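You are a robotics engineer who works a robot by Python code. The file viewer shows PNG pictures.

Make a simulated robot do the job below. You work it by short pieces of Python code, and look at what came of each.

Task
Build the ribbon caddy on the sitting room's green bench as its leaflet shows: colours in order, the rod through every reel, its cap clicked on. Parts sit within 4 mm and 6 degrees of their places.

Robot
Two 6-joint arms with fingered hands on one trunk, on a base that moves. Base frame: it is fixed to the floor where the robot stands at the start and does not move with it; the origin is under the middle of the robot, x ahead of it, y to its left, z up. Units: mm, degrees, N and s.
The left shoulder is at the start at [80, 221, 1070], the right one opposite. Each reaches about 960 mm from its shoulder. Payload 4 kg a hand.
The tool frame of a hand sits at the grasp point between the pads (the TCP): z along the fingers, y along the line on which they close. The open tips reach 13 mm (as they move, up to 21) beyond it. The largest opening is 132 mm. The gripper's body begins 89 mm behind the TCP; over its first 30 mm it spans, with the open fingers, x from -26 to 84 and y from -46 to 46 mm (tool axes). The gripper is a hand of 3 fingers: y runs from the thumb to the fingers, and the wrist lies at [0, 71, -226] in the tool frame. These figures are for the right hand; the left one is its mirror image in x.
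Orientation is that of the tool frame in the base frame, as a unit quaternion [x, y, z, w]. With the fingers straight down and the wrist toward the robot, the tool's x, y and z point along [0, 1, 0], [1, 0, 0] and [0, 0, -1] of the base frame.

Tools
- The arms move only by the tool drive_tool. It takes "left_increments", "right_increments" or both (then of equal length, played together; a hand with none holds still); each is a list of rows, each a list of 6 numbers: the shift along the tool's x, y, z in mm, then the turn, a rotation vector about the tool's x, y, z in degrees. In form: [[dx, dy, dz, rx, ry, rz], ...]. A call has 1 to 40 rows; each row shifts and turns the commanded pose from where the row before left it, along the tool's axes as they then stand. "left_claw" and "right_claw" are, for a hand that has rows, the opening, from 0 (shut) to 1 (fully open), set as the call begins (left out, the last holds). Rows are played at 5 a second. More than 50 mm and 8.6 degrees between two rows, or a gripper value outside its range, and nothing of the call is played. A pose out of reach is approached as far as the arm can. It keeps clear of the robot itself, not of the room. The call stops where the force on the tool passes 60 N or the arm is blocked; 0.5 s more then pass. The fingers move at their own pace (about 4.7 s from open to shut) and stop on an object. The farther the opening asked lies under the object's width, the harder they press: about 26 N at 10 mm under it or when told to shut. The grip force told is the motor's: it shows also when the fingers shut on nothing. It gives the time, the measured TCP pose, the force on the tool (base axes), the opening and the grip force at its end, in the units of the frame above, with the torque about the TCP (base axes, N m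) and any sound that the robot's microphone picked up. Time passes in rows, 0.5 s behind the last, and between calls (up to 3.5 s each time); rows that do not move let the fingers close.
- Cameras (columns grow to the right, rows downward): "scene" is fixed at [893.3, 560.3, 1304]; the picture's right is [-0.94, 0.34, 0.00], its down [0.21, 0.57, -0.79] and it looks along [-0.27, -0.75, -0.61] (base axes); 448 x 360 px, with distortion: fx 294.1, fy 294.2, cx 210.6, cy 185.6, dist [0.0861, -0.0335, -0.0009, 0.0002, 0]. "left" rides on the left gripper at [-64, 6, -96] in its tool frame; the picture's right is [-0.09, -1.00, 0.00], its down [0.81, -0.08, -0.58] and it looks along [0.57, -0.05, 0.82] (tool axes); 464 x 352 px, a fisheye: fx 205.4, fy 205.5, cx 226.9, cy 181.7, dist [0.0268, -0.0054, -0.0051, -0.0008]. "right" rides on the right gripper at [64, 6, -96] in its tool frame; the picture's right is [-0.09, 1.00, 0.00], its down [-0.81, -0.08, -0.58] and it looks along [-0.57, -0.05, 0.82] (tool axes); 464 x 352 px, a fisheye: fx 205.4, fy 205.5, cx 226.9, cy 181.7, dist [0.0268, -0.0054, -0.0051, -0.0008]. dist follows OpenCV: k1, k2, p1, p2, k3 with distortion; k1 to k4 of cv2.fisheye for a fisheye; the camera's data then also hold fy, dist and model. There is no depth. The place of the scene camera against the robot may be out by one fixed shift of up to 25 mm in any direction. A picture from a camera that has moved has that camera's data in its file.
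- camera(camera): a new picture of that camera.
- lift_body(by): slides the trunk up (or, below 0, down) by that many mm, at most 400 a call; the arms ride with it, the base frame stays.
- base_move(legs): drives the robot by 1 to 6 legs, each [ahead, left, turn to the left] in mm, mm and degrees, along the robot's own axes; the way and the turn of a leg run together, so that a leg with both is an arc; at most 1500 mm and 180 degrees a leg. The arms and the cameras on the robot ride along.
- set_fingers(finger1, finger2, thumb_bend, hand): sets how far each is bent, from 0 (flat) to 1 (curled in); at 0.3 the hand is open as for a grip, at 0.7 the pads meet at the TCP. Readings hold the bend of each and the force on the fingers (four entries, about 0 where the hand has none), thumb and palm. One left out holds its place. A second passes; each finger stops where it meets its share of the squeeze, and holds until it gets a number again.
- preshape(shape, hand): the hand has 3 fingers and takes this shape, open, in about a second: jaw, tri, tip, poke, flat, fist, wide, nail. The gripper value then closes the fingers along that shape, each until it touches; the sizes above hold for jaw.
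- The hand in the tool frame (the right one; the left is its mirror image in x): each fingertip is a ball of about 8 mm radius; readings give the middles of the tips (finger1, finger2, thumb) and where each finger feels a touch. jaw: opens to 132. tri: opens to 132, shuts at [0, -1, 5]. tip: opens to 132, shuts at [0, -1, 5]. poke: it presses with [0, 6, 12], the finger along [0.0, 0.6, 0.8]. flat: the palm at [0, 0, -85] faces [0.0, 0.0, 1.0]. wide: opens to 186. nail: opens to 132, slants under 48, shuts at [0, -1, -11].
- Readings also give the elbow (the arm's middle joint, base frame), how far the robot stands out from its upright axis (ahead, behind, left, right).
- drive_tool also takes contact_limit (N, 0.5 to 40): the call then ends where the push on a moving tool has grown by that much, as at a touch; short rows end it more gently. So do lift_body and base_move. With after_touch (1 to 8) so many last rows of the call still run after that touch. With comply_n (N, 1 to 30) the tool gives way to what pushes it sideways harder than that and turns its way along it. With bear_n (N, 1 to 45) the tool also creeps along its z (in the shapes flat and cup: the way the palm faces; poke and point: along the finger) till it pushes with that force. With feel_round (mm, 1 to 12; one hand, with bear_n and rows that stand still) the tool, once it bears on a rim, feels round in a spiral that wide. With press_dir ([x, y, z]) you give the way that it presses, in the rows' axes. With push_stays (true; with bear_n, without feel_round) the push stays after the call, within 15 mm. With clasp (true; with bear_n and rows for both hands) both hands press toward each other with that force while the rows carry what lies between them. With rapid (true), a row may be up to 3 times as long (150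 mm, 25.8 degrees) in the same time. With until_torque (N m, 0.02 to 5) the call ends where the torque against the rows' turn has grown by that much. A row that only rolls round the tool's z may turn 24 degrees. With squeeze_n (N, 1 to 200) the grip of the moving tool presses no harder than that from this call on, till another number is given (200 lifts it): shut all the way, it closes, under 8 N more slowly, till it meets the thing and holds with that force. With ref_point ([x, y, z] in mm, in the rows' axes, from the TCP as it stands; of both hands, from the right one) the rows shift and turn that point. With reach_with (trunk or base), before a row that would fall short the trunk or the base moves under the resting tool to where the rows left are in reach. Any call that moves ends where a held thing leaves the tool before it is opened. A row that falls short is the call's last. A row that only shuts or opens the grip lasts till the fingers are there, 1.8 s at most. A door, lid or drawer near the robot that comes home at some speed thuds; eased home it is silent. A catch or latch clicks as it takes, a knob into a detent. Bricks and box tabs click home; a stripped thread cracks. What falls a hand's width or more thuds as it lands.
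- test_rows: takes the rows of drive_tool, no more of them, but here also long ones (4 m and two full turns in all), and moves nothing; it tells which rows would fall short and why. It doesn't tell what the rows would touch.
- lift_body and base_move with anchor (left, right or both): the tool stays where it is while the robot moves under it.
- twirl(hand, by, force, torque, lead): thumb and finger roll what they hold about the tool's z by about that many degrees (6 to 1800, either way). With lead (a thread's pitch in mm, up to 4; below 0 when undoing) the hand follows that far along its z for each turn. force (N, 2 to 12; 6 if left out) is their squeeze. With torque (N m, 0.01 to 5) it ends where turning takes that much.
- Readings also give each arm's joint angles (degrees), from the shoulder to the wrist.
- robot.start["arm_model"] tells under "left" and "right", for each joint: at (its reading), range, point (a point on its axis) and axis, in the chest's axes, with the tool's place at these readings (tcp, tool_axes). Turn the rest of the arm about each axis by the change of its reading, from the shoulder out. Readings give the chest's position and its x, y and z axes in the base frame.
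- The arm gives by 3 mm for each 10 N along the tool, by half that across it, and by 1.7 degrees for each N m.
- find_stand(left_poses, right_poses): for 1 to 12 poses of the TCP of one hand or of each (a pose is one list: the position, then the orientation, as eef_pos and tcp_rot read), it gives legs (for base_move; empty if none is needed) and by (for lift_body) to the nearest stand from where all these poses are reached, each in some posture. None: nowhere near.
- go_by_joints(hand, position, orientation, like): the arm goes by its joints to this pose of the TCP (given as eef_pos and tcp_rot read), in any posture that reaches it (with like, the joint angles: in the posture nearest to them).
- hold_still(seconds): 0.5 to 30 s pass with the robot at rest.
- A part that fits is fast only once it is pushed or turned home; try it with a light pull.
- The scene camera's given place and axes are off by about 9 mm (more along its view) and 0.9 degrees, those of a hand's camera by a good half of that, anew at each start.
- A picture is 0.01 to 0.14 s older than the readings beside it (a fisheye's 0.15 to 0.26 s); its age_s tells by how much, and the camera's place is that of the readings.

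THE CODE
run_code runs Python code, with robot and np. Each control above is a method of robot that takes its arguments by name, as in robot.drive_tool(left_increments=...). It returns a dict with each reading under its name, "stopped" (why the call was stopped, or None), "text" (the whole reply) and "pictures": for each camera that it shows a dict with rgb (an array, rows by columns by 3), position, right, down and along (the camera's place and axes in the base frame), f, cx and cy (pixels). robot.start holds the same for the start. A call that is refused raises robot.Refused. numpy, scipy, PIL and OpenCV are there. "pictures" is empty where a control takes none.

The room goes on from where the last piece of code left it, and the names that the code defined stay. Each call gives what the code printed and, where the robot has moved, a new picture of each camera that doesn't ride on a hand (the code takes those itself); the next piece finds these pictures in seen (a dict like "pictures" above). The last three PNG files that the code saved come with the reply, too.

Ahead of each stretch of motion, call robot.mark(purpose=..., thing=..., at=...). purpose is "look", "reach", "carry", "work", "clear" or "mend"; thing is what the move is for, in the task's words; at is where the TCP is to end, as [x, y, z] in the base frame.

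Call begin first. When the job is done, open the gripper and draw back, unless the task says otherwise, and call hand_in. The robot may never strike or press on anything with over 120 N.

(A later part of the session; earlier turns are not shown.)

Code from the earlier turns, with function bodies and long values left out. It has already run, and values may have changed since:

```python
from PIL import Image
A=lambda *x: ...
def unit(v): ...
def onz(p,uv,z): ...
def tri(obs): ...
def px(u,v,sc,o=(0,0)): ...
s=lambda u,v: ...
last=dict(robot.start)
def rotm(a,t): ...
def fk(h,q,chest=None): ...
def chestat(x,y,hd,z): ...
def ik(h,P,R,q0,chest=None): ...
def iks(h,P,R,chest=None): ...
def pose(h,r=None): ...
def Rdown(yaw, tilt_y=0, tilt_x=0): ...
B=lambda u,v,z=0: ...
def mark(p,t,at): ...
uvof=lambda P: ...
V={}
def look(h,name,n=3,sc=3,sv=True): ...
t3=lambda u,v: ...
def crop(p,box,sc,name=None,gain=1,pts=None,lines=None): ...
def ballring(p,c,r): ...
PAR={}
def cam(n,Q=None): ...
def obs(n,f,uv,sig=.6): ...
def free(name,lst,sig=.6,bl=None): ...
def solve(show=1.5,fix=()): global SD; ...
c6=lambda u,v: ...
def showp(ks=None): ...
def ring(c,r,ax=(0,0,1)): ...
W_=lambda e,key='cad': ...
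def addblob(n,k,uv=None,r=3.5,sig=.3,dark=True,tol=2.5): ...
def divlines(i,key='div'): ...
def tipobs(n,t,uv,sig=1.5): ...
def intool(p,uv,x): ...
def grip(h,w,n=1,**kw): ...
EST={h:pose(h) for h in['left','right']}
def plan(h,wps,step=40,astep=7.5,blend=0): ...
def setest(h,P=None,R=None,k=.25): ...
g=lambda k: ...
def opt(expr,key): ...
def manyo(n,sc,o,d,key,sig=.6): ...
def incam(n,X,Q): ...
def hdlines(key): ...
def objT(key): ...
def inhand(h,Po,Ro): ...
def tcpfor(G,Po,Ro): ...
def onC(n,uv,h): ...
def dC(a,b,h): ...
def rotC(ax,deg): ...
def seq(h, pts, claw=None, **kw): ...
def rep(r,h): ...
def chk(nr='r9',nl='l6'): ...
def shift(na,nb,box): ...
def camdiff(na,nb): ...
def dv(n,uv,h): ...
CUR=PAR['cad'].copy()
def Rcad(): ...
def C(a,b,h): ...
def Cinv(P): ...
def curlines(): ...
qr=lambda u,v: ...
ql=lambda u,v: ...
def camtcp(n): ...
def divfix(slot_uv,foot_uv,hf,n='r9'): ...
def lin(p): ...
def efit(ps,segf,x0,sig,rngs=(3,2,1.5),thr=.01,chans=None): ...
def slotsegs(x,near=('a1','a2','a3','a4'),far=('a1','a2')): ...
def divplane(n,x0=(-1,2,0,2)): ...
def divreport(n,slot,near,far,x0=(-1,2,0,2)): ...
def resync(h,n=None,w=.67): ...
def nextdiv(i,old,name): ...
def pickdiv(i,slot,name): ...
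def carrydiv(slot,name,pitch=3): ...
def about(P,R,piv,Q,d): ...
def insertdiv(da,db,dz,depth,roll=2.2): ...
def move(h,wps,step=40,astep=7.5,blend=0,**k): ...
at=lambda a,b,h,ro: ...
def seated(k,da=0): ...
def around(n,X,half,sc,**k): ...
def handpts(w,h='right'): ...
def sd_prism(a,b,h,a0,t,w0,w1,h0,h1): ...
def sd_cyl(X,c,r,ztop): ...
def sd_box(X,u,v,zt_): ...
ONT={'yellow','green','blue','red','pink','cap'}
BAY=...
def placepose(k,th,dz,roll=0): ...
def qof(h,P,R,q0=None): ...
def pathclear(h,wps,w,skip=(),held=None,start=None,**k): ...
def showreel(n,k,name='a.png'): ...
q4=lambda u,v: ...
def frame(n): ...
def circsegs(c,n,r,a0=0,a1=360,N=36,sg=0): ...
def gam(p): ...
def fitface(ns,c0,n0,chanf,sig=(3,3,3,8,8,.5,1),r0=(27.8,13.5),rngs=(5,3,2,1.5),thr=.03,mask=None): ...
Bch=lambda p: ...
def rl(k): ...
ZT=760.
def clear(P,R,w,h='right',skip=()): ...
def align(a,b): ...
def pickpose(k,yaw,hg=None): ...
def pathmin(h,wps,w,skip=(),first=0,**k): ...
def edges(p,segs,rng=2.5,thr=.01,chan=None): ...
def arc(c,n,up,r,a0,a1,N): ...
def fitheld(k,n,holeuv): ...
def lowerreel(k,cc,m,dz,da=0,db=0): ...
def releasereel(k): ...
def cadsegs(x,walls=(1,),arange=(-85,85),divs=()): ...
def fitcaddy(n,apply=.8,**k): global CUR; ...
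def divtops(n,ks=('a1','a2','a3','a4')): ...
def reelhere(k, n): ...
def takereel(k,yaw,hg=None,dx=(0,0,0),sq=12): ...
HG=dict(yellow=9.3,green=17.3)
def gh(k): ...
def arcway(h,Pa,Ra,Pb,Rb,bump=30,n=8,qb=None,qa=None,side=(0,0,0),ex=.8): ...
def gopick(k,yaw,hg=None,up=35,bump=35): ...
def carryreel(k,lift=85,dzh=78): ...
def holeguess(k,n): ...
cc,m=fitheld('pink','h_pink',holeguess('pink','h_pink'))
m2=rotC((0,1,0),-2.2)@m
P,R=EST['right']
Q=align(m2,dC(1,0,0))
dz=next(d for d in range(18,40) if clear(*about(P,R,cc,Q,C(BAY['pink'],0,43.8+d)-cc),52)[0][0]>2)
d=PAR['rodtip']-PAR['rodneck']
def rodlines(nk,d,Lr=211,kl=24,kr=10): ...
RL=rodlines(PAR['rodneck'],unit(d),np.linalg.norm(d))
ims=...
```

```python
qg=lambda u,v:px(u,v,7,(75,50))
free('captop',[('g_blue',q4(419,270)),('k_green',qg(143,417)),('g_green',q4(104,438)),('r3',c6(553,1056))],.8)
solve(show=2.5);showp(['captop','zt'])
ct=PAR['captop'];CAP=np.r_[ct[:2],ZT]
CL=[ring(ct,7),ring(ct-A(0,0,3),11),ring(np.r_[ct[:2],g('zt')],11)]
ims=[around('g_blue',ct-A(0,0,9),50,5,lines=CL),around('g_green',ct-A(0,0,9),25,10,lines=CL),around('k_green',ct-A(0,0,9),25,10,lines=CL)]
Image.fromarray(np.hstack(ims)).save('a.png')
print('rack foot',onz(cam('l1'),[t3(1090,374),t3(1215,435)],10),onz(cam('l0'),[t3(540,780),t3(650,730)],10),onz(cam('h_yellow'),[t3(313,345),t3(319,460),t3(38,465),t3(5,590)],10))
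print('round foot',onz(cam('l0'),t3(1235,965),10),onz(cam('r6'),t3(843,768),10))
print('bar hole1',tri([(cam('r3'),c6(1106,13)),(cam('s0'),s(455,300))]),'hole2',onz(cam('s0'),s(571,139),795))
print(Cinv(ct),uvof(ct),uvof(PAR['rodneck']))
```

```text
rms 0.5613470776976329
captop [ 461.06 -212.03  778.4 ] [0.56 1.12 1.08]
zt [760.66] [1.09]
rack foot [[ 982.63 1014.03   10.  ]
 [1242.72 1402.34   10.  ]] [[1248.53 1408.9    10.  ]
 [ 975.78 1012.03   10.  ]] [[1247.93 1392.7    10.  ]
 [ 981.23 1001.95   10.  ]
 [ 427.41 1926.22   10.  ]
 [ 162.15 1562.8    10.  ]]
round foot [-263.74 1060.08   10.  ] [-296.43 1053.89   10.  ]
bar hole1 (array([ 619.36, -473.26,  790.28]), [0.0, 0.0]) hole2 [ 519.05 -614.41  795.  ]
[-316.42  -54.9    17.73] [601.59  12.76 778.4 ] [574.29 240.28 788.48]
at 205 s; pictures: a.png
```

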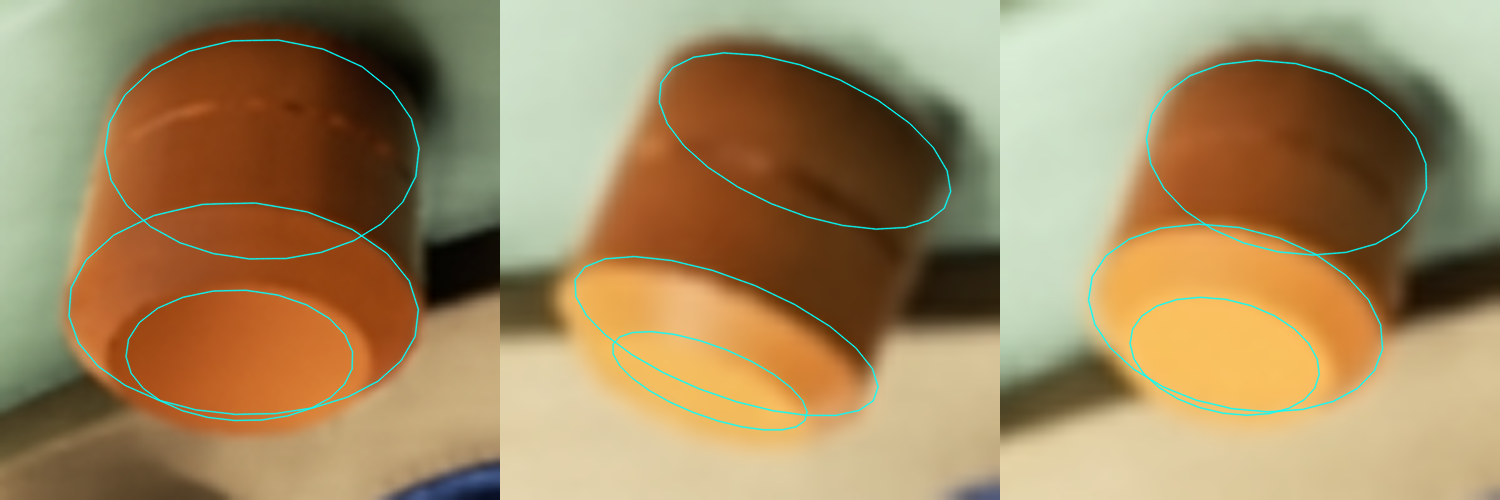

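```python
THC=15
def cappick(yaw=-145):
    R=Rdown(yaw,THC);return CAP+A(0,0,13.0)-R@A(0,3,4.8),R
Pc,Rc=cappick();ql_=qof('left',Pc,Rc);print('cap pick',ql_.round(),clear(Pc,Rc,36,'left',('cap',))[:3],clear(Pc,Rc,15,'left',('cap',))[:3],'cam h',(Pc+Rc@A(-64,6,-96))[2])
rd=unit(PAR['rodtip']-PAR['rodneck']);rd=unit([rd[0],rd[1],0]);ryaw=np.degrees(np.arctan2(rd[1],rd[0]))
def rodpick(lean=22):
    R=Rdown(ryaw+90,0,-lean);return PAR['rodneck']-rd*11-R@A(0,0,4.2),R
Pr,Rr=rodpick();qr_=qof('right',Pr,Rr);print('rod pick',qr_.round(),Rr[:,2],clear(Pr,Rr,40,'right',('rod',))[:3],qof('right',Pr+A(0,0,90),Rr).round())
for a in(-335,-220,-120):
    for ln in(0,10): print(a,ln,[q.round() for q in iks('right',C(a,0,48),Rdown(CUR[2]+90,0,ln)) if q[5]<0])
Pw,Rw=C(99.3+23+3,-38,27),Rdown(CUR[2]+90);print('left wait',qof('left',Pw,Rw).round(),clear(Pw,Rw,15,'left')[:3])
def links(h,q,chest=None):
    p,r_,pts=fk(h,q,chest);L=[pts[1],pts[2],pts[4],p+r_@A(0,0,-110),p];return np.vstack([np.linspace(L[i],L[i+1],12) for i in range(4)])
def armdist(ql,qr): return np.linalg.norm(links('left',ql)[:,None]-links('right',qr)[None],axis=2).min()
for j1 in(25,35,42,48):
    q=A(j1,12,0,92,20,-85,10);print(j1,uvof(fk('right',q)[0]).round(),round(armdist(ql_,q)))
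def capplace(a,psi=30):
    R=rotC((1,0,0),-psi)@Rdown(CUR[2]-90,-(90-THC));return C(a,0,43.8)-R@A(0,3,4.8),R
print(capplace(110)[1].T@Rcad(),clear(*capplace(112),15,'left')[:3])
for ub,vb,hd in[(170,-380,-33),(220,-380,-33),(260,-380,-45),(220,-385,-45),(180,-385,-45),(280,-395,-55)]:
    st=B(ub,vb);ch=chestat(st[0],st[1],hd,1400)
    print(ub,vb,hd,[[q.round().tolist() for q in iks('left',*capplace(a,33),ch) if q[5]<0] for a in(108,145)],[q.round() for q in iks('right',C(-135,0,48),Rdown(CUR[2]+90),ch) if q[5]<0])
```

```text
cap pick [-59.  25.   0.  58. -40. -97. -48.] [(0.3, 'mat', 48), (2.3, 'table', 0), (111.3, 'stands', 48)] [(2.2, 'table', 0), (4.2, 'mat', 48), (115.2, 'stands', 52)] cam h 853.8009044033766
Traceback (most recent call last):
  File "code86", line 9, in <module>
    Pr,Rr=rodpick();qr_=qof('right',Pr,Rr);print('rod pick',qr_.round(),Rr[:,2],clear(Pr,Rr,40,'right',('rod',))[:3],qof('right',Pr+A(0,0,90),Rr).round())
                                                                                                                     ~~~^^^^^^^^^^^^^^^^^^^^^^^^^
  File "code59", line 4, in qof
    return min(c,key=lambda q:np.abs(q-A(last[h+'_joint angles'] if q0 is None else q0)).sum())
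ValueError: min() iterable argument is empty
at 205 s; pictures: none, as the robot has not moved
```

```python
for ln in(-22,22):
    Pr,Rr=rodpick(ln);print(ln,Rr[:,2],[[q.round() for q in iks('right',Pr+A(0,0,z),Rr) if q[5]<0] for z in(0,90)],clear(Pr,Rr,40,'right',('rod',))[:3])
for a in(-335,-220,-120):
    for ln in(0,10): print(a,ln,[q.round() for q in iks('right',C(a,0,48),Rdown(CUR[2]+90,0,ln)) if q[5]<0])
Pw,Rw=C(99.3+23+3,-38,27),Rdown(CUR[2]+90);print('left wait',[q.round() for q in iks('left',Pw,Rw)],clear(Pw,Rw,15,'left')[:3])
def links(h,q,chest=None):
    p,r_,pts=fk(h,q,chest);L=[pts[1],pts[2],pts[4],p+r_@A(0,0,-110),p];return np.vstack([np.linspace(L[i],L[i+1],12) for i in range(4)])
def armdist(ql,qr): return np.linalg.norm(links('left',ql)[:,None]-links('right',qr)[None],axis=2).min()
for j1 in(25,35,42,48):
    q=A(j1,12,0,92,20,-85,10);print(j1,uvof(fk('right',q)[0]).round(),round(armdist(ql_,q)))
def capplace(a,psi=30):
    R=rotC((1,0,0),-psi)@Rdown(CUR[2]-90,-(90-THC));return C(a,0,43.8)-R@A(0,3,4.8),R
print(capplace(110)[1].T@Rcad(),clear(*capplace(112),15,'left')[:3])
for ub,vb,hd in[(170,-380,-33),(220,-380,-33),(260,-380,-45),(220,-385,-45),(180,-385,-45),(280,-395,-55)]:
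    st=B(ub,vb);ch=chestat(st[0],st[1],hd,1400)
    print(ub,vb,hd,[[q.round().tolist() for q in iks('left',*capplace(a,33),ch) if q[5]<0] for a in(108,145)],[q.round() for q in iks('right',C(-135,0,48),Rdown(CUR[2]+90),ch) if q[5]<0])
```

```text
-22 [-0.31  0.21 -0.93] [[], []] [(-7.8, 'leaflet', 187), (2.1, 'mat', 0), (10.1, 'table', 0)]
22 [ 0.31 -0.21 -0.93] [[array([  -7.,   31.,    0.,   53.,    3., -102.,    8.])], []] [(1.3, 'mat', 48), (3.9, 'stands', 53), (9.3, 'table', 48)]
-335 0 [array([ -16.,  -22.,    0.,  117.,  -28.,  -66., -134.])]
-335 10 [array([ -23.,  -26.,    0.,  117.,  -41.,  -61., -121.])]
-220 0 [array([ -31.,   -8.,    0.,  106.,  -34.,  -76., -121.])]
-220 10 [array([ -37.,  -11.,    0.,  106.,  -45.,  -73., -112.])]
-120 0 [array([ -39.,    5.,    0.,   92.,  -36.,  -80., -114.])]
-120 10 [array([ -44.,    3.,    0.,   92.,  -47.,  -78., -107.])]
left wait [array([  3.,  13.,   0.,  78.,  22., -57., 145.]), array([   3.,   13.,    0.,   78., -158.,   57.,  -35.])] [(2.7, 'wall1', 41), (5.5, 'base', 27), (5.5, 'pin1', 43)]
25 [833. 242. 919.] 123
35 [931. 199. 918.] 159
42 [994. 159. 918.] 183
48 [1044.  119.  918.] 202
[[ 0.26 -0.48 -0.84]
 [ 0.   -0.87  0.5 ]
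 [-0.97 -0.13 -0.22]] [(1.9, 'wall1', 0), (5.4, 'pin1', 0), (6.2, 'base', 48)]
170 -380 -33 [[], []] [array([  -1.,  -17.,    0.,  114.,  -19.,  -61., -150.])]
220 -380 -33 [[], []] [array([ -11.,  -16.,    0.,  113.,  -25.,  -65., -140.])]
260 -380 -45 [[], []] [array([ -30.,   -7.,    0.,  105.,  -28.,  -69., -133.])]
220 -385 -45 [[], []] [array([ -23.,   -8.,    0.,  106.,  -25.,  -66., -140.])]
180 -385 -45 [[], []] [array([ -16.,   -9.,    0.,  107.,  -21.,  -64., -147.])]
280 -395 -55 [[[33.0, 34.0, 0.0, 22.0, 21.0, -112.0, -88.0]], []] [array([ -41.,    2.,    0.,   95.,  -28.,  -69., -132.])]
at 205 s; pictures: none, as the robot has not moved
```

```python
def basefront(ub,vb,hd):
    st=B(ub,vb);Rz_=rotm(A(0,0,1),np.radians(hd));pts=[]
    for cx,cy in[(225,170),(225,-170)]:
        for t in np.radians(np.arange(0,360,15)): pts.append(uvof(st+Rz_@A(cx+85*np.cos(t),cy+85*np.sin(t),0)))
    return round(A(pts)[:,1].max())
print('now',basefront(*uvof(A(201.1,177.9,0))[:2],-32.8))
for psi in(33,42):
  print('psi',psi,clear(*capplace(112,psi),15,'left')[:4])
  for zc in(1400,1350):
    for ub,vb,hd in[(100,-380,-33),(150,-380,-33),(130,-395,-45),(180,-395,-45),(180,-405,-58),(230,-405,-58),(270,-405,-58),(230,-410,-70),(270,-410,-70)]:
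        st=B(ub,vb);ch=chestat(st[0],st[1],hd,zc);o=[]
        for a in(105,140):
            q,e=ik('left',*capplace(a,psi),[30,25,0,40,20,-100,-90],ch);o.append((q[[0,3,4,5,6]].round().tolist(),round(e)))
        print(zc,ub,vb,hd,basefront(ub,vb,hd),o)
```

```text
now -107
psi 33 [(1.9, 'wall1', 0), (5.2, 'pin1', 0), (6.0, 'base', 48), (18.5, 'table', 61)]
1400 100 -380 -33 -68 [([-14.0, 12.0, 40.0, -96.0, -70.0], 35), ([-10.0, 12.0, 38.0, -98.0, -71.0], 40)]
1400 150 -380 -33 -68 [([-8.0, 12.0, 36.0, -99.0, -73.0], 30), ([-5.0, 12.0, 34.0, -100.0, -75.0], 36)]
1400 130 -395 -45 -56 [([3.0, 12.0, 36.0, -99.0, -75.0], 13), ([7.0, 12.0, 34.0, -101.0, -77.0], 19)]
1400 180 -395 -45 -56 [([9.0, 12.0, 32.0, -102.0, -79.0], 10), ([12.0, 12.0, 30.0, -103.0, -80.0], 18)]
1400 180 -405 -58 -45 [([25.0, 31.0, 31.0, -111.0, -77.0], 0), ([29.0, 12.0, 27.0, -105.0, -85.0], 1)]
1400 230 -405 -58 -45 [([31.0, 29.0, 26.0, -113.0, -82.0], 0), ([34.0, 12.0, 22.0, -106.0, -88.0], 4)]
1400 270 -405 -58 -45 [([36.0, 24.0, 22.0, -112.0, -87.0], 0), ([39.0, 12.0, 19.0, -108.0, -91.0], 9)]
1400 230 -410 -70 -43 [([48.0, 31.0, 22.0, -115.0, -87.0], 10), ([51.0, 28.0, 19.0, -115.0, -90.0], 0)]
1400 270 -410 -70 -43 [([52.0, 28.0, 18.0, -115.0, -92.0], 7), ([55.0, 12.0, 14.0, -109.0, -96.0], 1)]
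1350 100 -380 -33 -68 [([-13.0, 12.0, 40.0, -101.0, -69.0], 9), ([-10.0, 12.0, 38.0, -103.0, -71.0], 15)]
1350 150 -380 -33 -68 [([-8.0, 12.0, 37.0, -104.0, -73.0], 4), ([-5.0, 12.0, 35.0, -105.0, -74.0], 11)]
1350 130 -395 -45 -56 [([3.0, 37.0, 40.0, -113.0, -65.0], 0), ([7.0, 30.0, 36.0, -113.0, -70.0], 0)]
1350 180 -395 -45 -56 [([9.0, 34.0, 35.0, -115.0, -71.0], 7), ([12.0, 29.0, 32.0, -115.0, -75.0], 2)]
1350 180 -405 -58 -45 [([25.0, 32.0, 32.0, -115.0, -77.0], 29), ([29.0, 26.0, 29.0, -115.0, -81.0], 23)]
1350 230 -405 -58 -45 [([31.0, 24.0, 27.0, -115.0, -84.0], 32), ([34.0, 20.0, 23.0, -115.0, -87.0], 22)]
1350 270 -405 -58 -45 [([35.0, 19.0, 22.0, -115.0, -88.0], 30), ([38.0, 2.0, 18.0, -108.0, -93.0], 16)]
1350 230 -410 -70 -43 [([47.0, 19.0, 22.0, -115.0, -90.0], 45), ([51.0, 2.0, 18.0, -108.0, -95.0], 31)]
1350 270 -410 -70 -43 [([52.0, 2.0, 16.0, -108.0, -96.0], 38), ([55.0, 2.0, 14.0, -109.0, -97.0], 24)]
psi 42 [(1.9, 'wall1', 0), (4.9, 'pin1', 0), (5.6, 'base', 48), (11.8, 'table', 61)]
1400 100 -380 -33 -68 [([-13.0, 12.0, 40.0, -91.0, -77.0], 26), ([-10.0, 12.0, 38.0, -92.0, -79.0], 30)]
1400 150 -380 -33 -68 [([-8.0, 12.0, 37.0, -94.0, -81.0], 21), ([-5.0, 12.0, 35.0, -95.0, -82.0], 27)]
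1400 130 -395 -45 -56 [([4.0, 12.0, 37.0, -94.0, -82.0], 4), ([7.0, 12.0, 35.0, -96.0, -84.0], 10)]
1400 180 -395 -45 -56 [([9.0, 12.0, 34.0, -97.0, -86.0], 1), ([13.0, 12.0, 31.0, -98.0, -88.0], 10)]
1400 180 -405 -58 -45 [([26.0, 40.0, 33.0, -109.0, -82.0], 0), ([30.0, 31.0, 29.0, -107.0, -87.0], 0)]
1400 230 -405 -58 -45 [([32.0, 38.0, 28.0, -111.0, -87.0], 0), ([35.0, 25.0, 25.0, -107.0, -93.0], 0)]
1400 270 -405 -58 -45 [([36.0, 34.0, 24.0, -112.0, -92.0], 0), ([40.0, 12.0, 21.0, -103.0, -98.0], 1)]
1400 230 -410 -70 -43 [([49.0, 44.0, 25.0, -115.0, -91.0], 3), ([52.0, 37.0, 22.0, -114.0, -95.0], 0)]
1400 270 -410 -70 -43 [([54.0, 39.0, 21.0, -115.0, -96.0], 4), ([57.0, 29.0, 17.0, -112.0, -100.0], 0)]
1350 100 -380 -33 -68 [([-13.0, 15.0, 41.0, -97.0, -75.0], 0), ([-10.0, 12.0, 39.0, -97.0, -78.0], 5)]
1350 150 -380 -33 -68 [([-8.0, 28.0, 39.0, -105.0, -75.0], 0), ([-5.0, 12.0, 35.0, -100.0, -82.0], 2)]
1350 130 -395 -45 -56 [([4.0, 45.0, 40.0, -110.0, -70.0], 0), ([7.0, 40.0, 37.0, -111.0, -74.0], 0)]
1350 180 -395 -45 -56 [([9.0, 47.0, 37.0, -114.0, -74.0], 0), ([13.0, 40.0, 34.0, -114.0, -78.0], 0)]
1350 180 -405 -58 -45 [([26.0, 51.0, 35.0, -115.0, -77.0], 19), ([29.0, 43.0, 32.0, -115.0, -83.0], 18)]
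1350 230 -405 -58 -45 [([31.0, 42.0, 30.0, -115.0, -86.0], 28), ([35.0, 35.0, 27.0, -115.0, -90.0], 22)]
1350 270 -405 -58 -45 [([36.0, 35.0, 26.0, -115.0, -92.0], 30), ([39.0, 29.0, 22.0, -115.0, -95.0], 20)]
1350 230 -410 -70 -43 [([48.0, 38.0, 26.0, -115.0, -92.0], 44), ([52.0, 31.0, 22.0, -115.0, -96.0], 35)]
1350 270 -410 -70 -43 [([53.0, 31.0, 21.0, -115.0, -98.0], 43), ([56.0, 26.0, 18.0, -115.0, -101.0], 30)]
at 205 s; pictures: none, as the robot has not moved
```

```python
qp=A(40,6,0,98,15,-88,10);Pp,Rp,_=fk('right',qp)
wps=arcway('right',*EST['right'],Pp,Rp,25,qb=qp)
assert pathmin('right',wps,60,step=45)>15
mark('clear','room for the left hand to take the cap',Pp)
r=move('right',wps,step=45,claw=42/132)
EST['left']=pose('left');resync('left');Pc,Rc=cappick(-142)
wps=arcway('left',*EST['left'],Pc+A(0,0,110),Rc,25)+[(Pc+A(0,0,38),Rc)]
assert pathmin('left',wps,100,step=40,blend=40)>10
print(armdist(qof('left',Pc,Rc),A(last['right_joint angles'])))
mark('reach','cap',Pc)
r=move('left',wps,step=36,blend=40,claw=38/132,wait=1)
look('left','k_cap',n=5,sv=False);resync('left','k_cap')
p=cam('k_cap');crop(p,(60,30,400,290),4,'a.png',1.2,lines=CL+[ballring(p,camtcp('k_cap')+p['R']@t,7) for t in p['tips']]+curlines()[:4]+RL);
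```

```text
clearance [43, 44, 38, 48, 80, 118, 119, 115, 111, 107, 102, 98, 101, 97, 92, 88] (38.0, 'pin-1') other hand 153
right stop: - t 209.0 P [ 355.7 -573.8  896.3] F [0.0, 0.4, -0.3] T [0.03, 0.01, 0.0] w 40.8 ff [0.1, 0.0, 0.0, 0.0, 0.0, 0.1] q [40.1, 5.8, 0.0, 98.7, 15.2, -88.6, 10.2]
    off [ 0.17 -1.24 -0.25] [ 0.34 -0.02 -0.14]
clearance [145, 131, 118, 106, 94, 89, 80, 65, 52, 60, 85, 105, 94, 71, 35] (35.9, 'mat') other hand 143
174.66590307277193
left stop: - t 213.7 P [ 465.6 -206.8  812.9] F [0.3, 0.3, 0.4] T [0.01, -0.01, -0.01] w 38.0 ff [0.1, 0.0, 0.0, 0.1, 0.1, 0.0] q [-59.1, 23.3, 0.0, 66.6, -40.2, -104.8, -50.0]
    off [ 2.95  2.4  -2.74] [ 0.09 -0.13 -0.02]
at 214 s; pictures: scene, a.png
```

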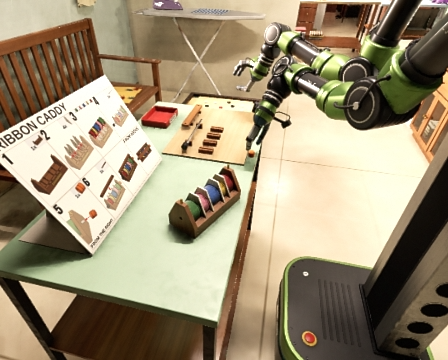

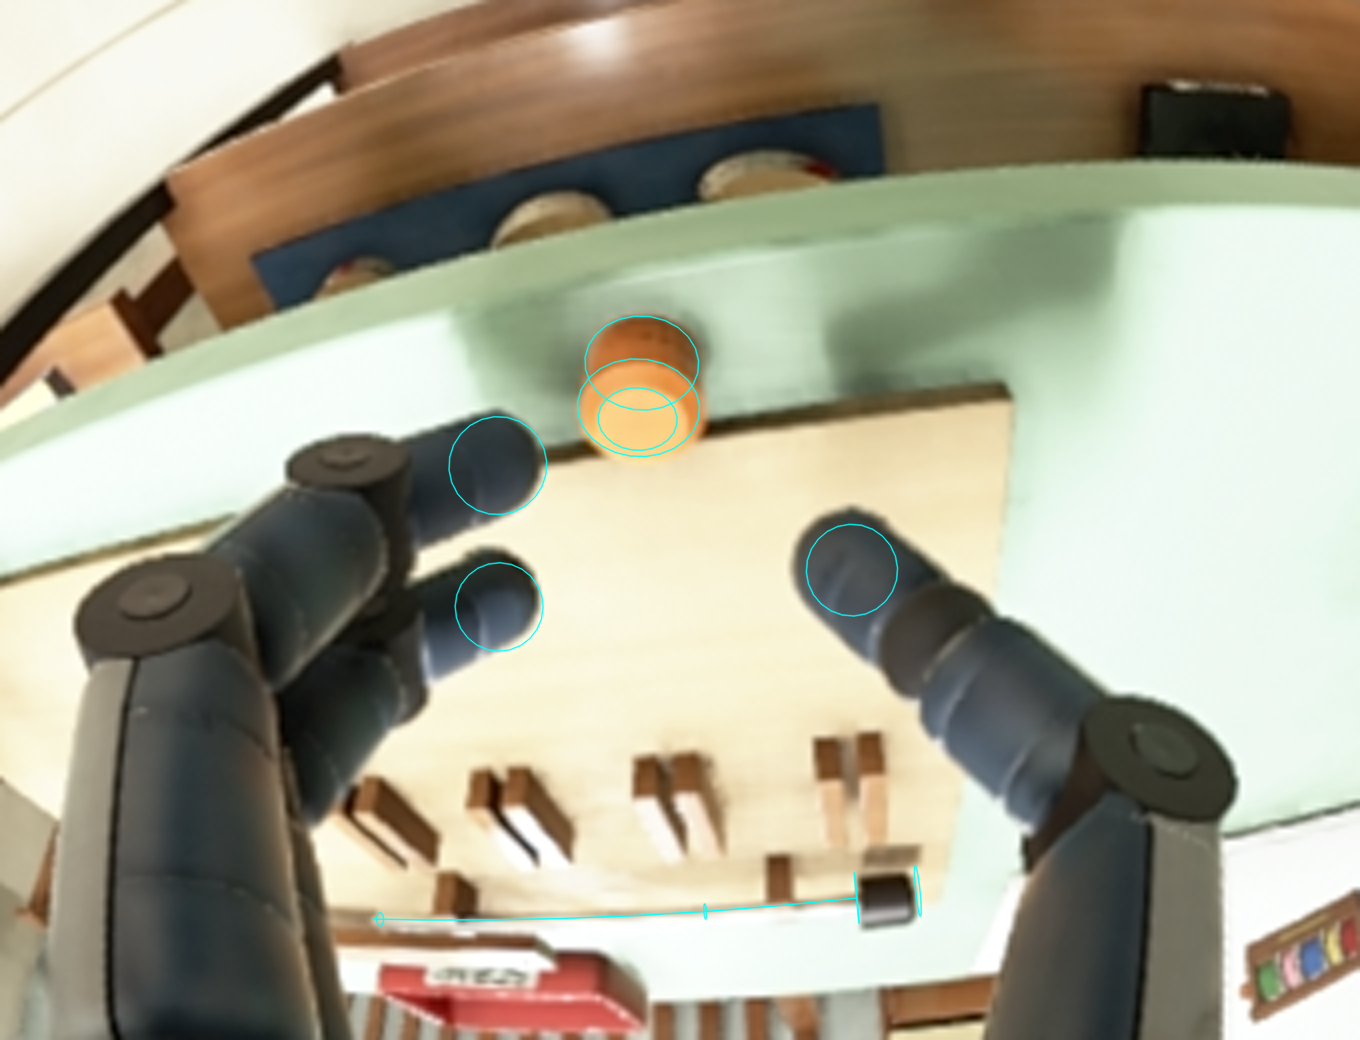

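```python
obs('k_cap','captop',q4(641,425),.8);obs('k_cap','rodneck',q4(858,901),.7)
solve(show=2.5);showp(['captop','cam_left','zt']);CAP=np.r_[PAR['captop'][:2],ZT]
Pc,Rc=cappick(-142);Pc=Pc+Rc[:,1]*.5+A(0,0,-.3)
r=move('left',[(Pc+A(0,0,22),Rc),(Pc,Rc)],step=5,claw=31/132,contact_limit=2.5,squeeze_n=25)
look('left','g_cap',n=4,sv=False)
p=cam('g_cap');crop(p,(130,70,330,230),6,'a.png',1.2,lines=CL+[ballring(p,camtcp('g_cap')+p['R']@t,7) for t in p['tips']]);print(Pc,camtcp('g_cap'))
```

```text
rms 0.558339281017154
captop [ 461.16 -212.07  778.51] [0.54 0.98 1.06]
cam_left [-1.87  1.57 -3.97 -0.23  0.3   0.2 ] [0.84 1.06 1.45 0.18 0.13 0.12]
zt [760.7] [1.09]
left stop: stopped in row 8 (left hand): the force on the tool changed by as much as was asked; the c t 216.2 P [ 459.4 -211.4  781.8] F [0.8, -1.1, 0.7] T [-0.01, 0.04, 0.01] w 29.6 ff [0.1, 0.0, 0.1, 0.0, 0.1, 0.0] q [-59.7, 25.5, 0.0, 57.6, -39.1, -100.1, -45.1]
    off [-2.96 -1.85  4.46] [ 0.05 -0.24 -0.02]
[ 462.36 -209.55  777.34] [ 459.23 -211.61  781.78]
at 216 s; pictures: scene, a.png
```

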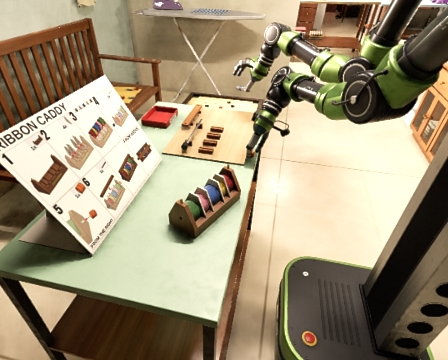

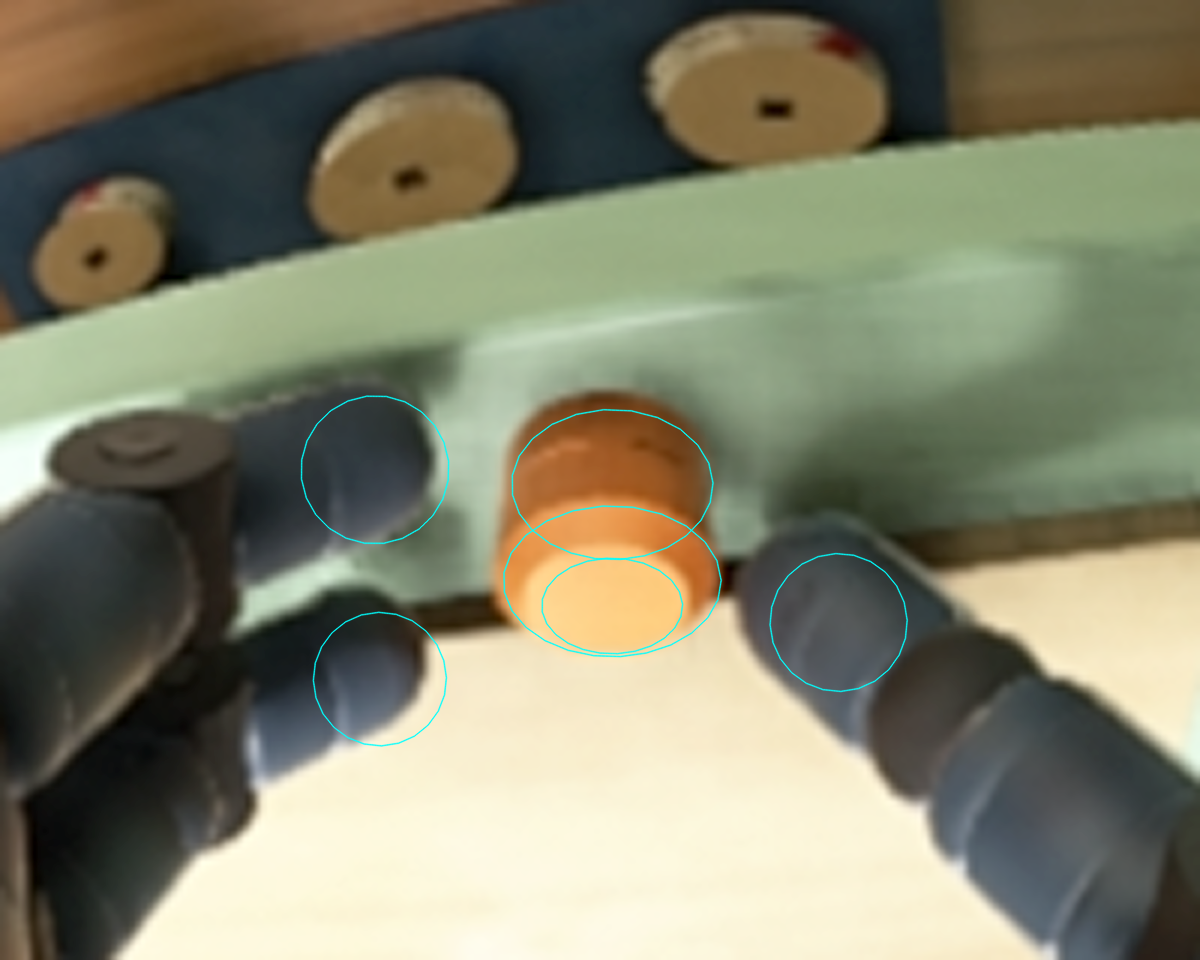

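```python
q6=lambda u,v:px(u,v,6,(130,70))
p=cam('g_cap')
for uv in[(460,630),(1000,556),(1190,537)]: print('mat top edge',uvof(onz(p,q6(*uv),768)))
for uv in[(460,600),(1000,522),(1190,499)]: print('mat foot',uvof(onz(p,q6(*uv),760)))
print('cap',uvof(onz(p,q6(607,597),778.5)),'table edge',uvof(onz(p,q6(600,322),760)))
for t in p['tips']: print(uvof(p['P']+p['R']@t))
```

```text
mat top edge [621.79  23.77 768.  ]
mat top edge [560.5   24.32 768.  ]
mat top edge [538.17  25.37 768.  ]
mat foot [623.51  27.01 760.  ]
mat foot [558.72  27.16 760.  ]
mat foot [535.24  27.5  760.  ]
cap [601.69  11.06 778.5 ] table edge [598.13  -8.38 760.  ]
[620.    -6.32 774.14]
[626.93  16.09 780.48]
[579.29  19.81 778.27]
at 216 s; pictures: none, as the robot has not moved
```

```python
THC=14;Rc=Rdown(-137,THC);Pc=B(601.7,9.0,772.6)-Rc@A(0,2.2,4.8);print(Pc,uvof(Pc))
for t in[(-12,22,5),(12,22,5),(0,-23,3.5),(-12,15,5),(12,15,5),(0,-15,3.5)]: print(uvof(Pc+Rc@t))
P,R=EST['left']
r=seq('left',[(np.r_[(P[:2]+Pc[:2])/2,P[2]],Rdown(-139.5,14.5)),(np.r_[Pc[:2],P[2]-1],Rc),(Pc+A(0,0,1.5),Rc),(Pc,Rc)])
if max(r['left_finger forces'])<4:
    r=grip('left',0,1,squeeze_n=25)
look('left','g_cap',n=4,sv=False)
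p=cam('g_cap');crop(p,(130,70,330,230),6,'a.png',1.2,lines=CL);
```

```text
[ 458.96 -207.25  777.26] [598.77   8.37 777.26]
[617.77  -6.85 769.5 ]
[623.14  15.8  775.31]
[576.6   14.5  773.86]
[610.96  -5.24 769.5 ]
[616.33  17.41 775.31]
[584.38  12.65 773.86]
left stop: - t 217.6 P [ 460.4 -208.7  778.1] F [0.8, -0.4, 3.4] T [-0.03, 0.09, 0.01] w 29.7 ff [2.9, 0.1, 0.0, 0.0, 0.0, 0.1] q [-59.1, 27.0, 0.0, 55.0, -36.6, -102.0, -41.3]
    {'left_touch': [[-16.0, 23.4, 14.8], None, None]}
left stop: - t 219.9 P [ 460.6 -208.8  777.8] F [-1.28, -1.14, 4.59] T [0.0, 0.09, 0.02] w 15.1 ff [15.7, 11.1, 0.0, 0.0, 21.6, 0.1] q [-59.0, 26.9, 0.0, 55.0, -36.5, -101.8, -41.3]
    {'left_touch': [[-9.5, 10.0, 7.2], [8.8, 12.3, 4.4], [0.7, -6.8, 3.6]]}
[[-12.1, 12.6, 5.3], [11.7, 15.2, 4.8], [-0.6, -12.6, 1.9]] [0.67, 0.65, 0.66]
at 220 s; pictures: scene, a.png
```

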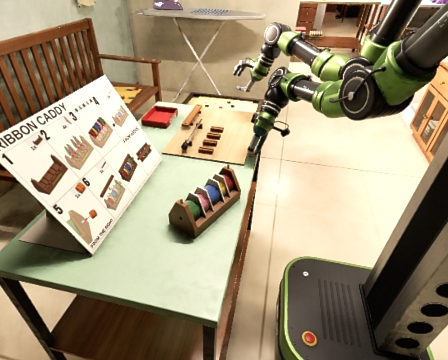

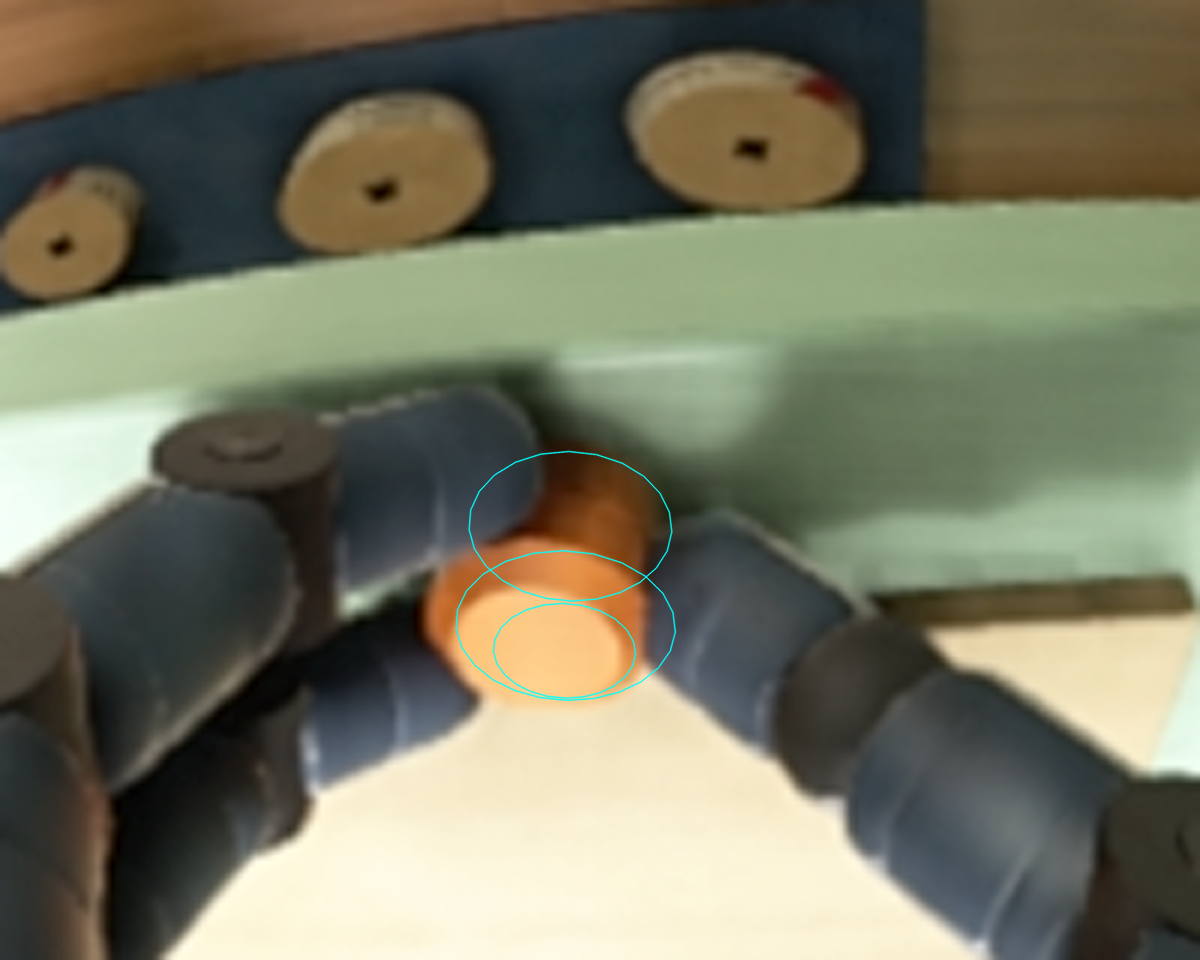

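```python
ONT.discard('cap');resync('left','g_cap');P,R=EST['left']
Pw,Rw=C(155,0,26),Rdown(CUR[2]-180);P1=P+A(0,0,70);Pb=C(175,0,135)
wps=[(P1,R)]+arcway('left',P1,R,Pb,Rw,45,side=dC(0,40,0))+[(C(170,0,45),Rw),(Pw+dC(3,0,0),Rw)]
pathmin('left',wps,15,step=36,blend=40)
mark('carry','cap',Pw)
r=move('left',wps,step=36,blend=40,wait=1)
look('left','w_cap',n=5,sv=False);resync('left','w_cap');print(Cinv(EST['left'][0]))
crop(cam('w_cap'),(20,30,330,300),4,'a.png',1.2,lines=curlines()[:2]);
```

```text
clearance [35, 64, 82, 96, 93, 74, 55, 39, 42, 46, 53, 54, 48, 35, 32, 44, 48, 36, 20, 5] (5.1, 'wall1') other hand 139
left stop: - t 225.3 P [836.5  83.  781.2] F [0.2, -0.3, -0.2] T [0.0, 0.0, -0.02] w 14.1 ff [8.1, 7.7, 0.1, 0.0, 13.9, 0.0] q [-2.6, 14.9, 0.0, 75.0, -37.5, -75.3, -107.6]
    {'left_touch': [[-8.0, 8.5, 5.7], [7.8, 10.5, 3.7], [2.0, -9.4, 4.7]]}
    off [ 0.1  -0.27 -5.5 ] [-0.2   0.11  0.25]
[158.39  -0.53  20.67]
at 225 s; pictures: scene, a.png
```

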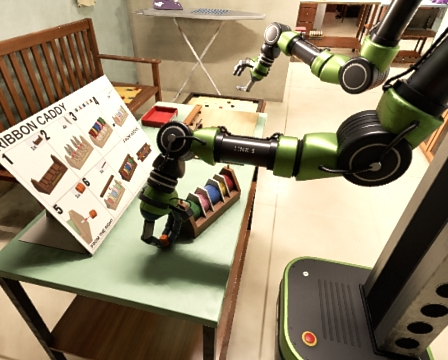

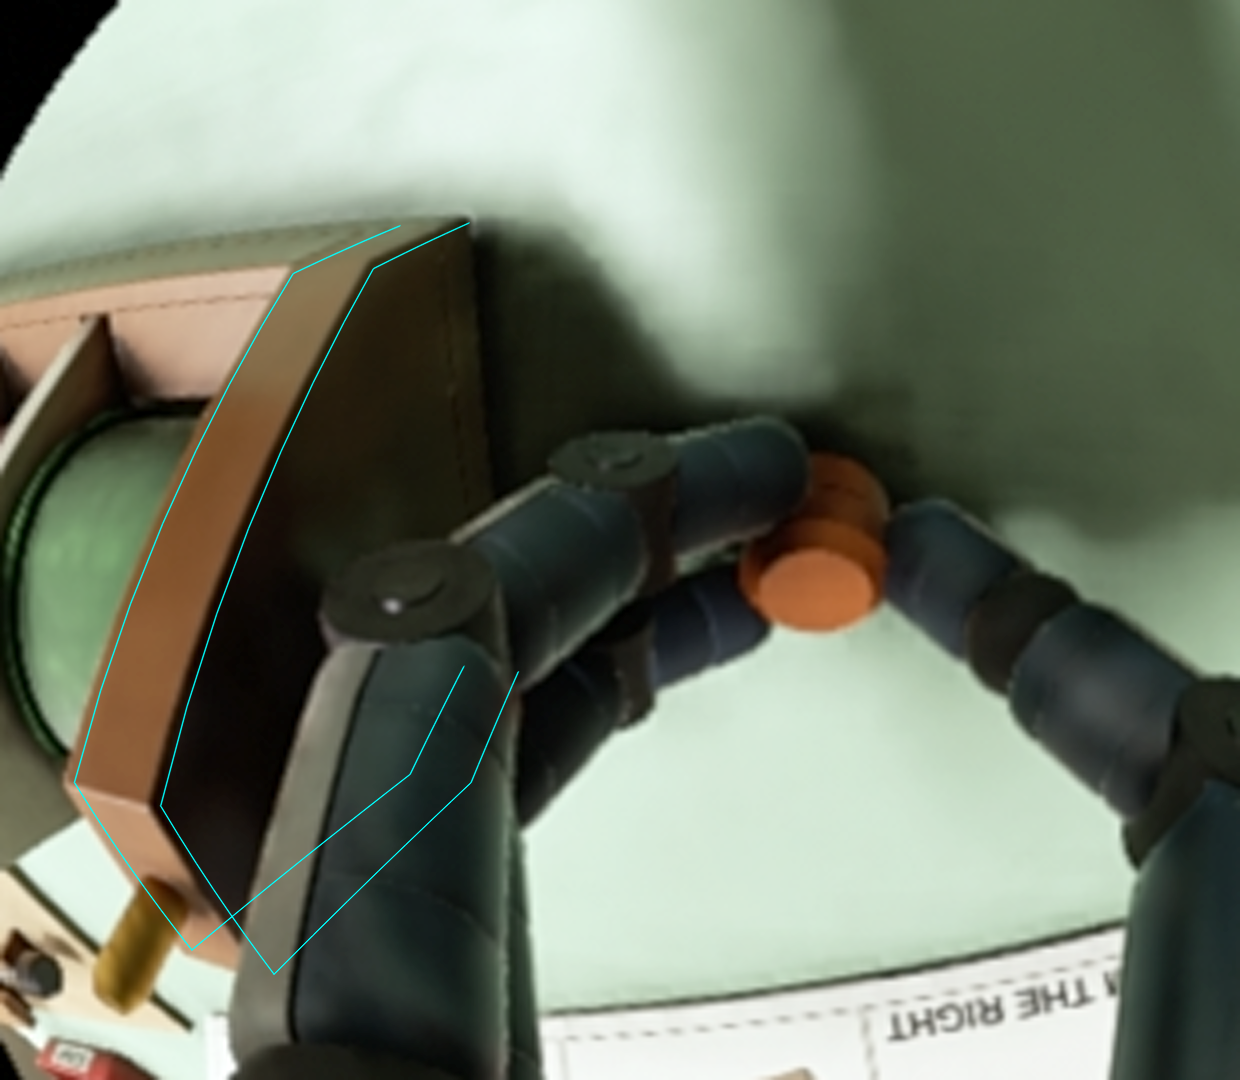

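```python
import inspect
look('scene','s_a',n=4,sc=3);look('right','r_a',n=3,sc=2);look('left','l_a',n=3,sc=2)
print([k for k in last.keys()])
print(list(V.keys()))
```

```text
['stopped', 'text', 'clock', 'left_eef_pos', 'left_tcp_rot', 'left_wrist_force', 'left_ft_torque', 'left_grip_width', 'left_grasp_force', 'left_shape', 'left_bend', 'left_finger forces', 'left_fingertips', 'left_joint angles', 'left_elbow', 'right_eef_pos', 'right_tcp_rot', 'right_wrist_force', 'right_ft_torque', 'right_grip_width', 'right_grasp_force', 'right_shape', 'right_bend', 'right_finger forces', 'right_fingertips', 'right_joint angles', 'right_elbow', 'trunk travel left (down, up)', 'robot x, y, heading', 'stands out', 'chest position', 'chest axes', 'pictures', 'arm_model', "left joints allow a turn about the tool's z of", 'left_mean force', 'right_mean force', "right joints allow a turn about the tool's z of", 'right_touch', 'stopped in row 5 (right hand)', 'stopped in row 7 (right hand)', 'stopped in row 12 (right hand)', 'stopped in row 10 (right hand)', 'stopped in row 9 (right hand)', 'right hand out of reach, approached as far as the arm can', 'stopped in row 17 (right hand)', 'stopped in row 15 (right hand)', 'stopped in row 8 (left hand)', 'left_touch']
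['r1', 'l1', 'r2', 'l2', 'r3', 'r0', 's0', 'l0', 'r4', 'r5', 'r6', 'l3', 'r7', 'l4', 'r8', 'l5', 'r9', 'l6', 'r10', 'r11', 'l7', 'g1', 'p2', 'g2', 'p3', 'g3', 'r12', 'k_green', 'g_green', 'h_green', 'l8', 'd_green', 'u_green', 'k_yellow', 'g_yellow', 'h_yellow', 'd_yellow', 'u_yellow', 'k_blue', 'g_blue', 'h_blue', 'd_blue', 'u_blue', 'k_red', 'g_red', 'h_red', 'd_red', 'u_red', 'k_pink', 'g_pink', 'h_pink', 'd_pink', 'u_pink', 'tmp', 'k_cap', 'g_cap', 'w_cap', 's_a', 'r_a', 'l_a']
at 225 s; pictures: s_a.png, r_a.png, l_a.png
```

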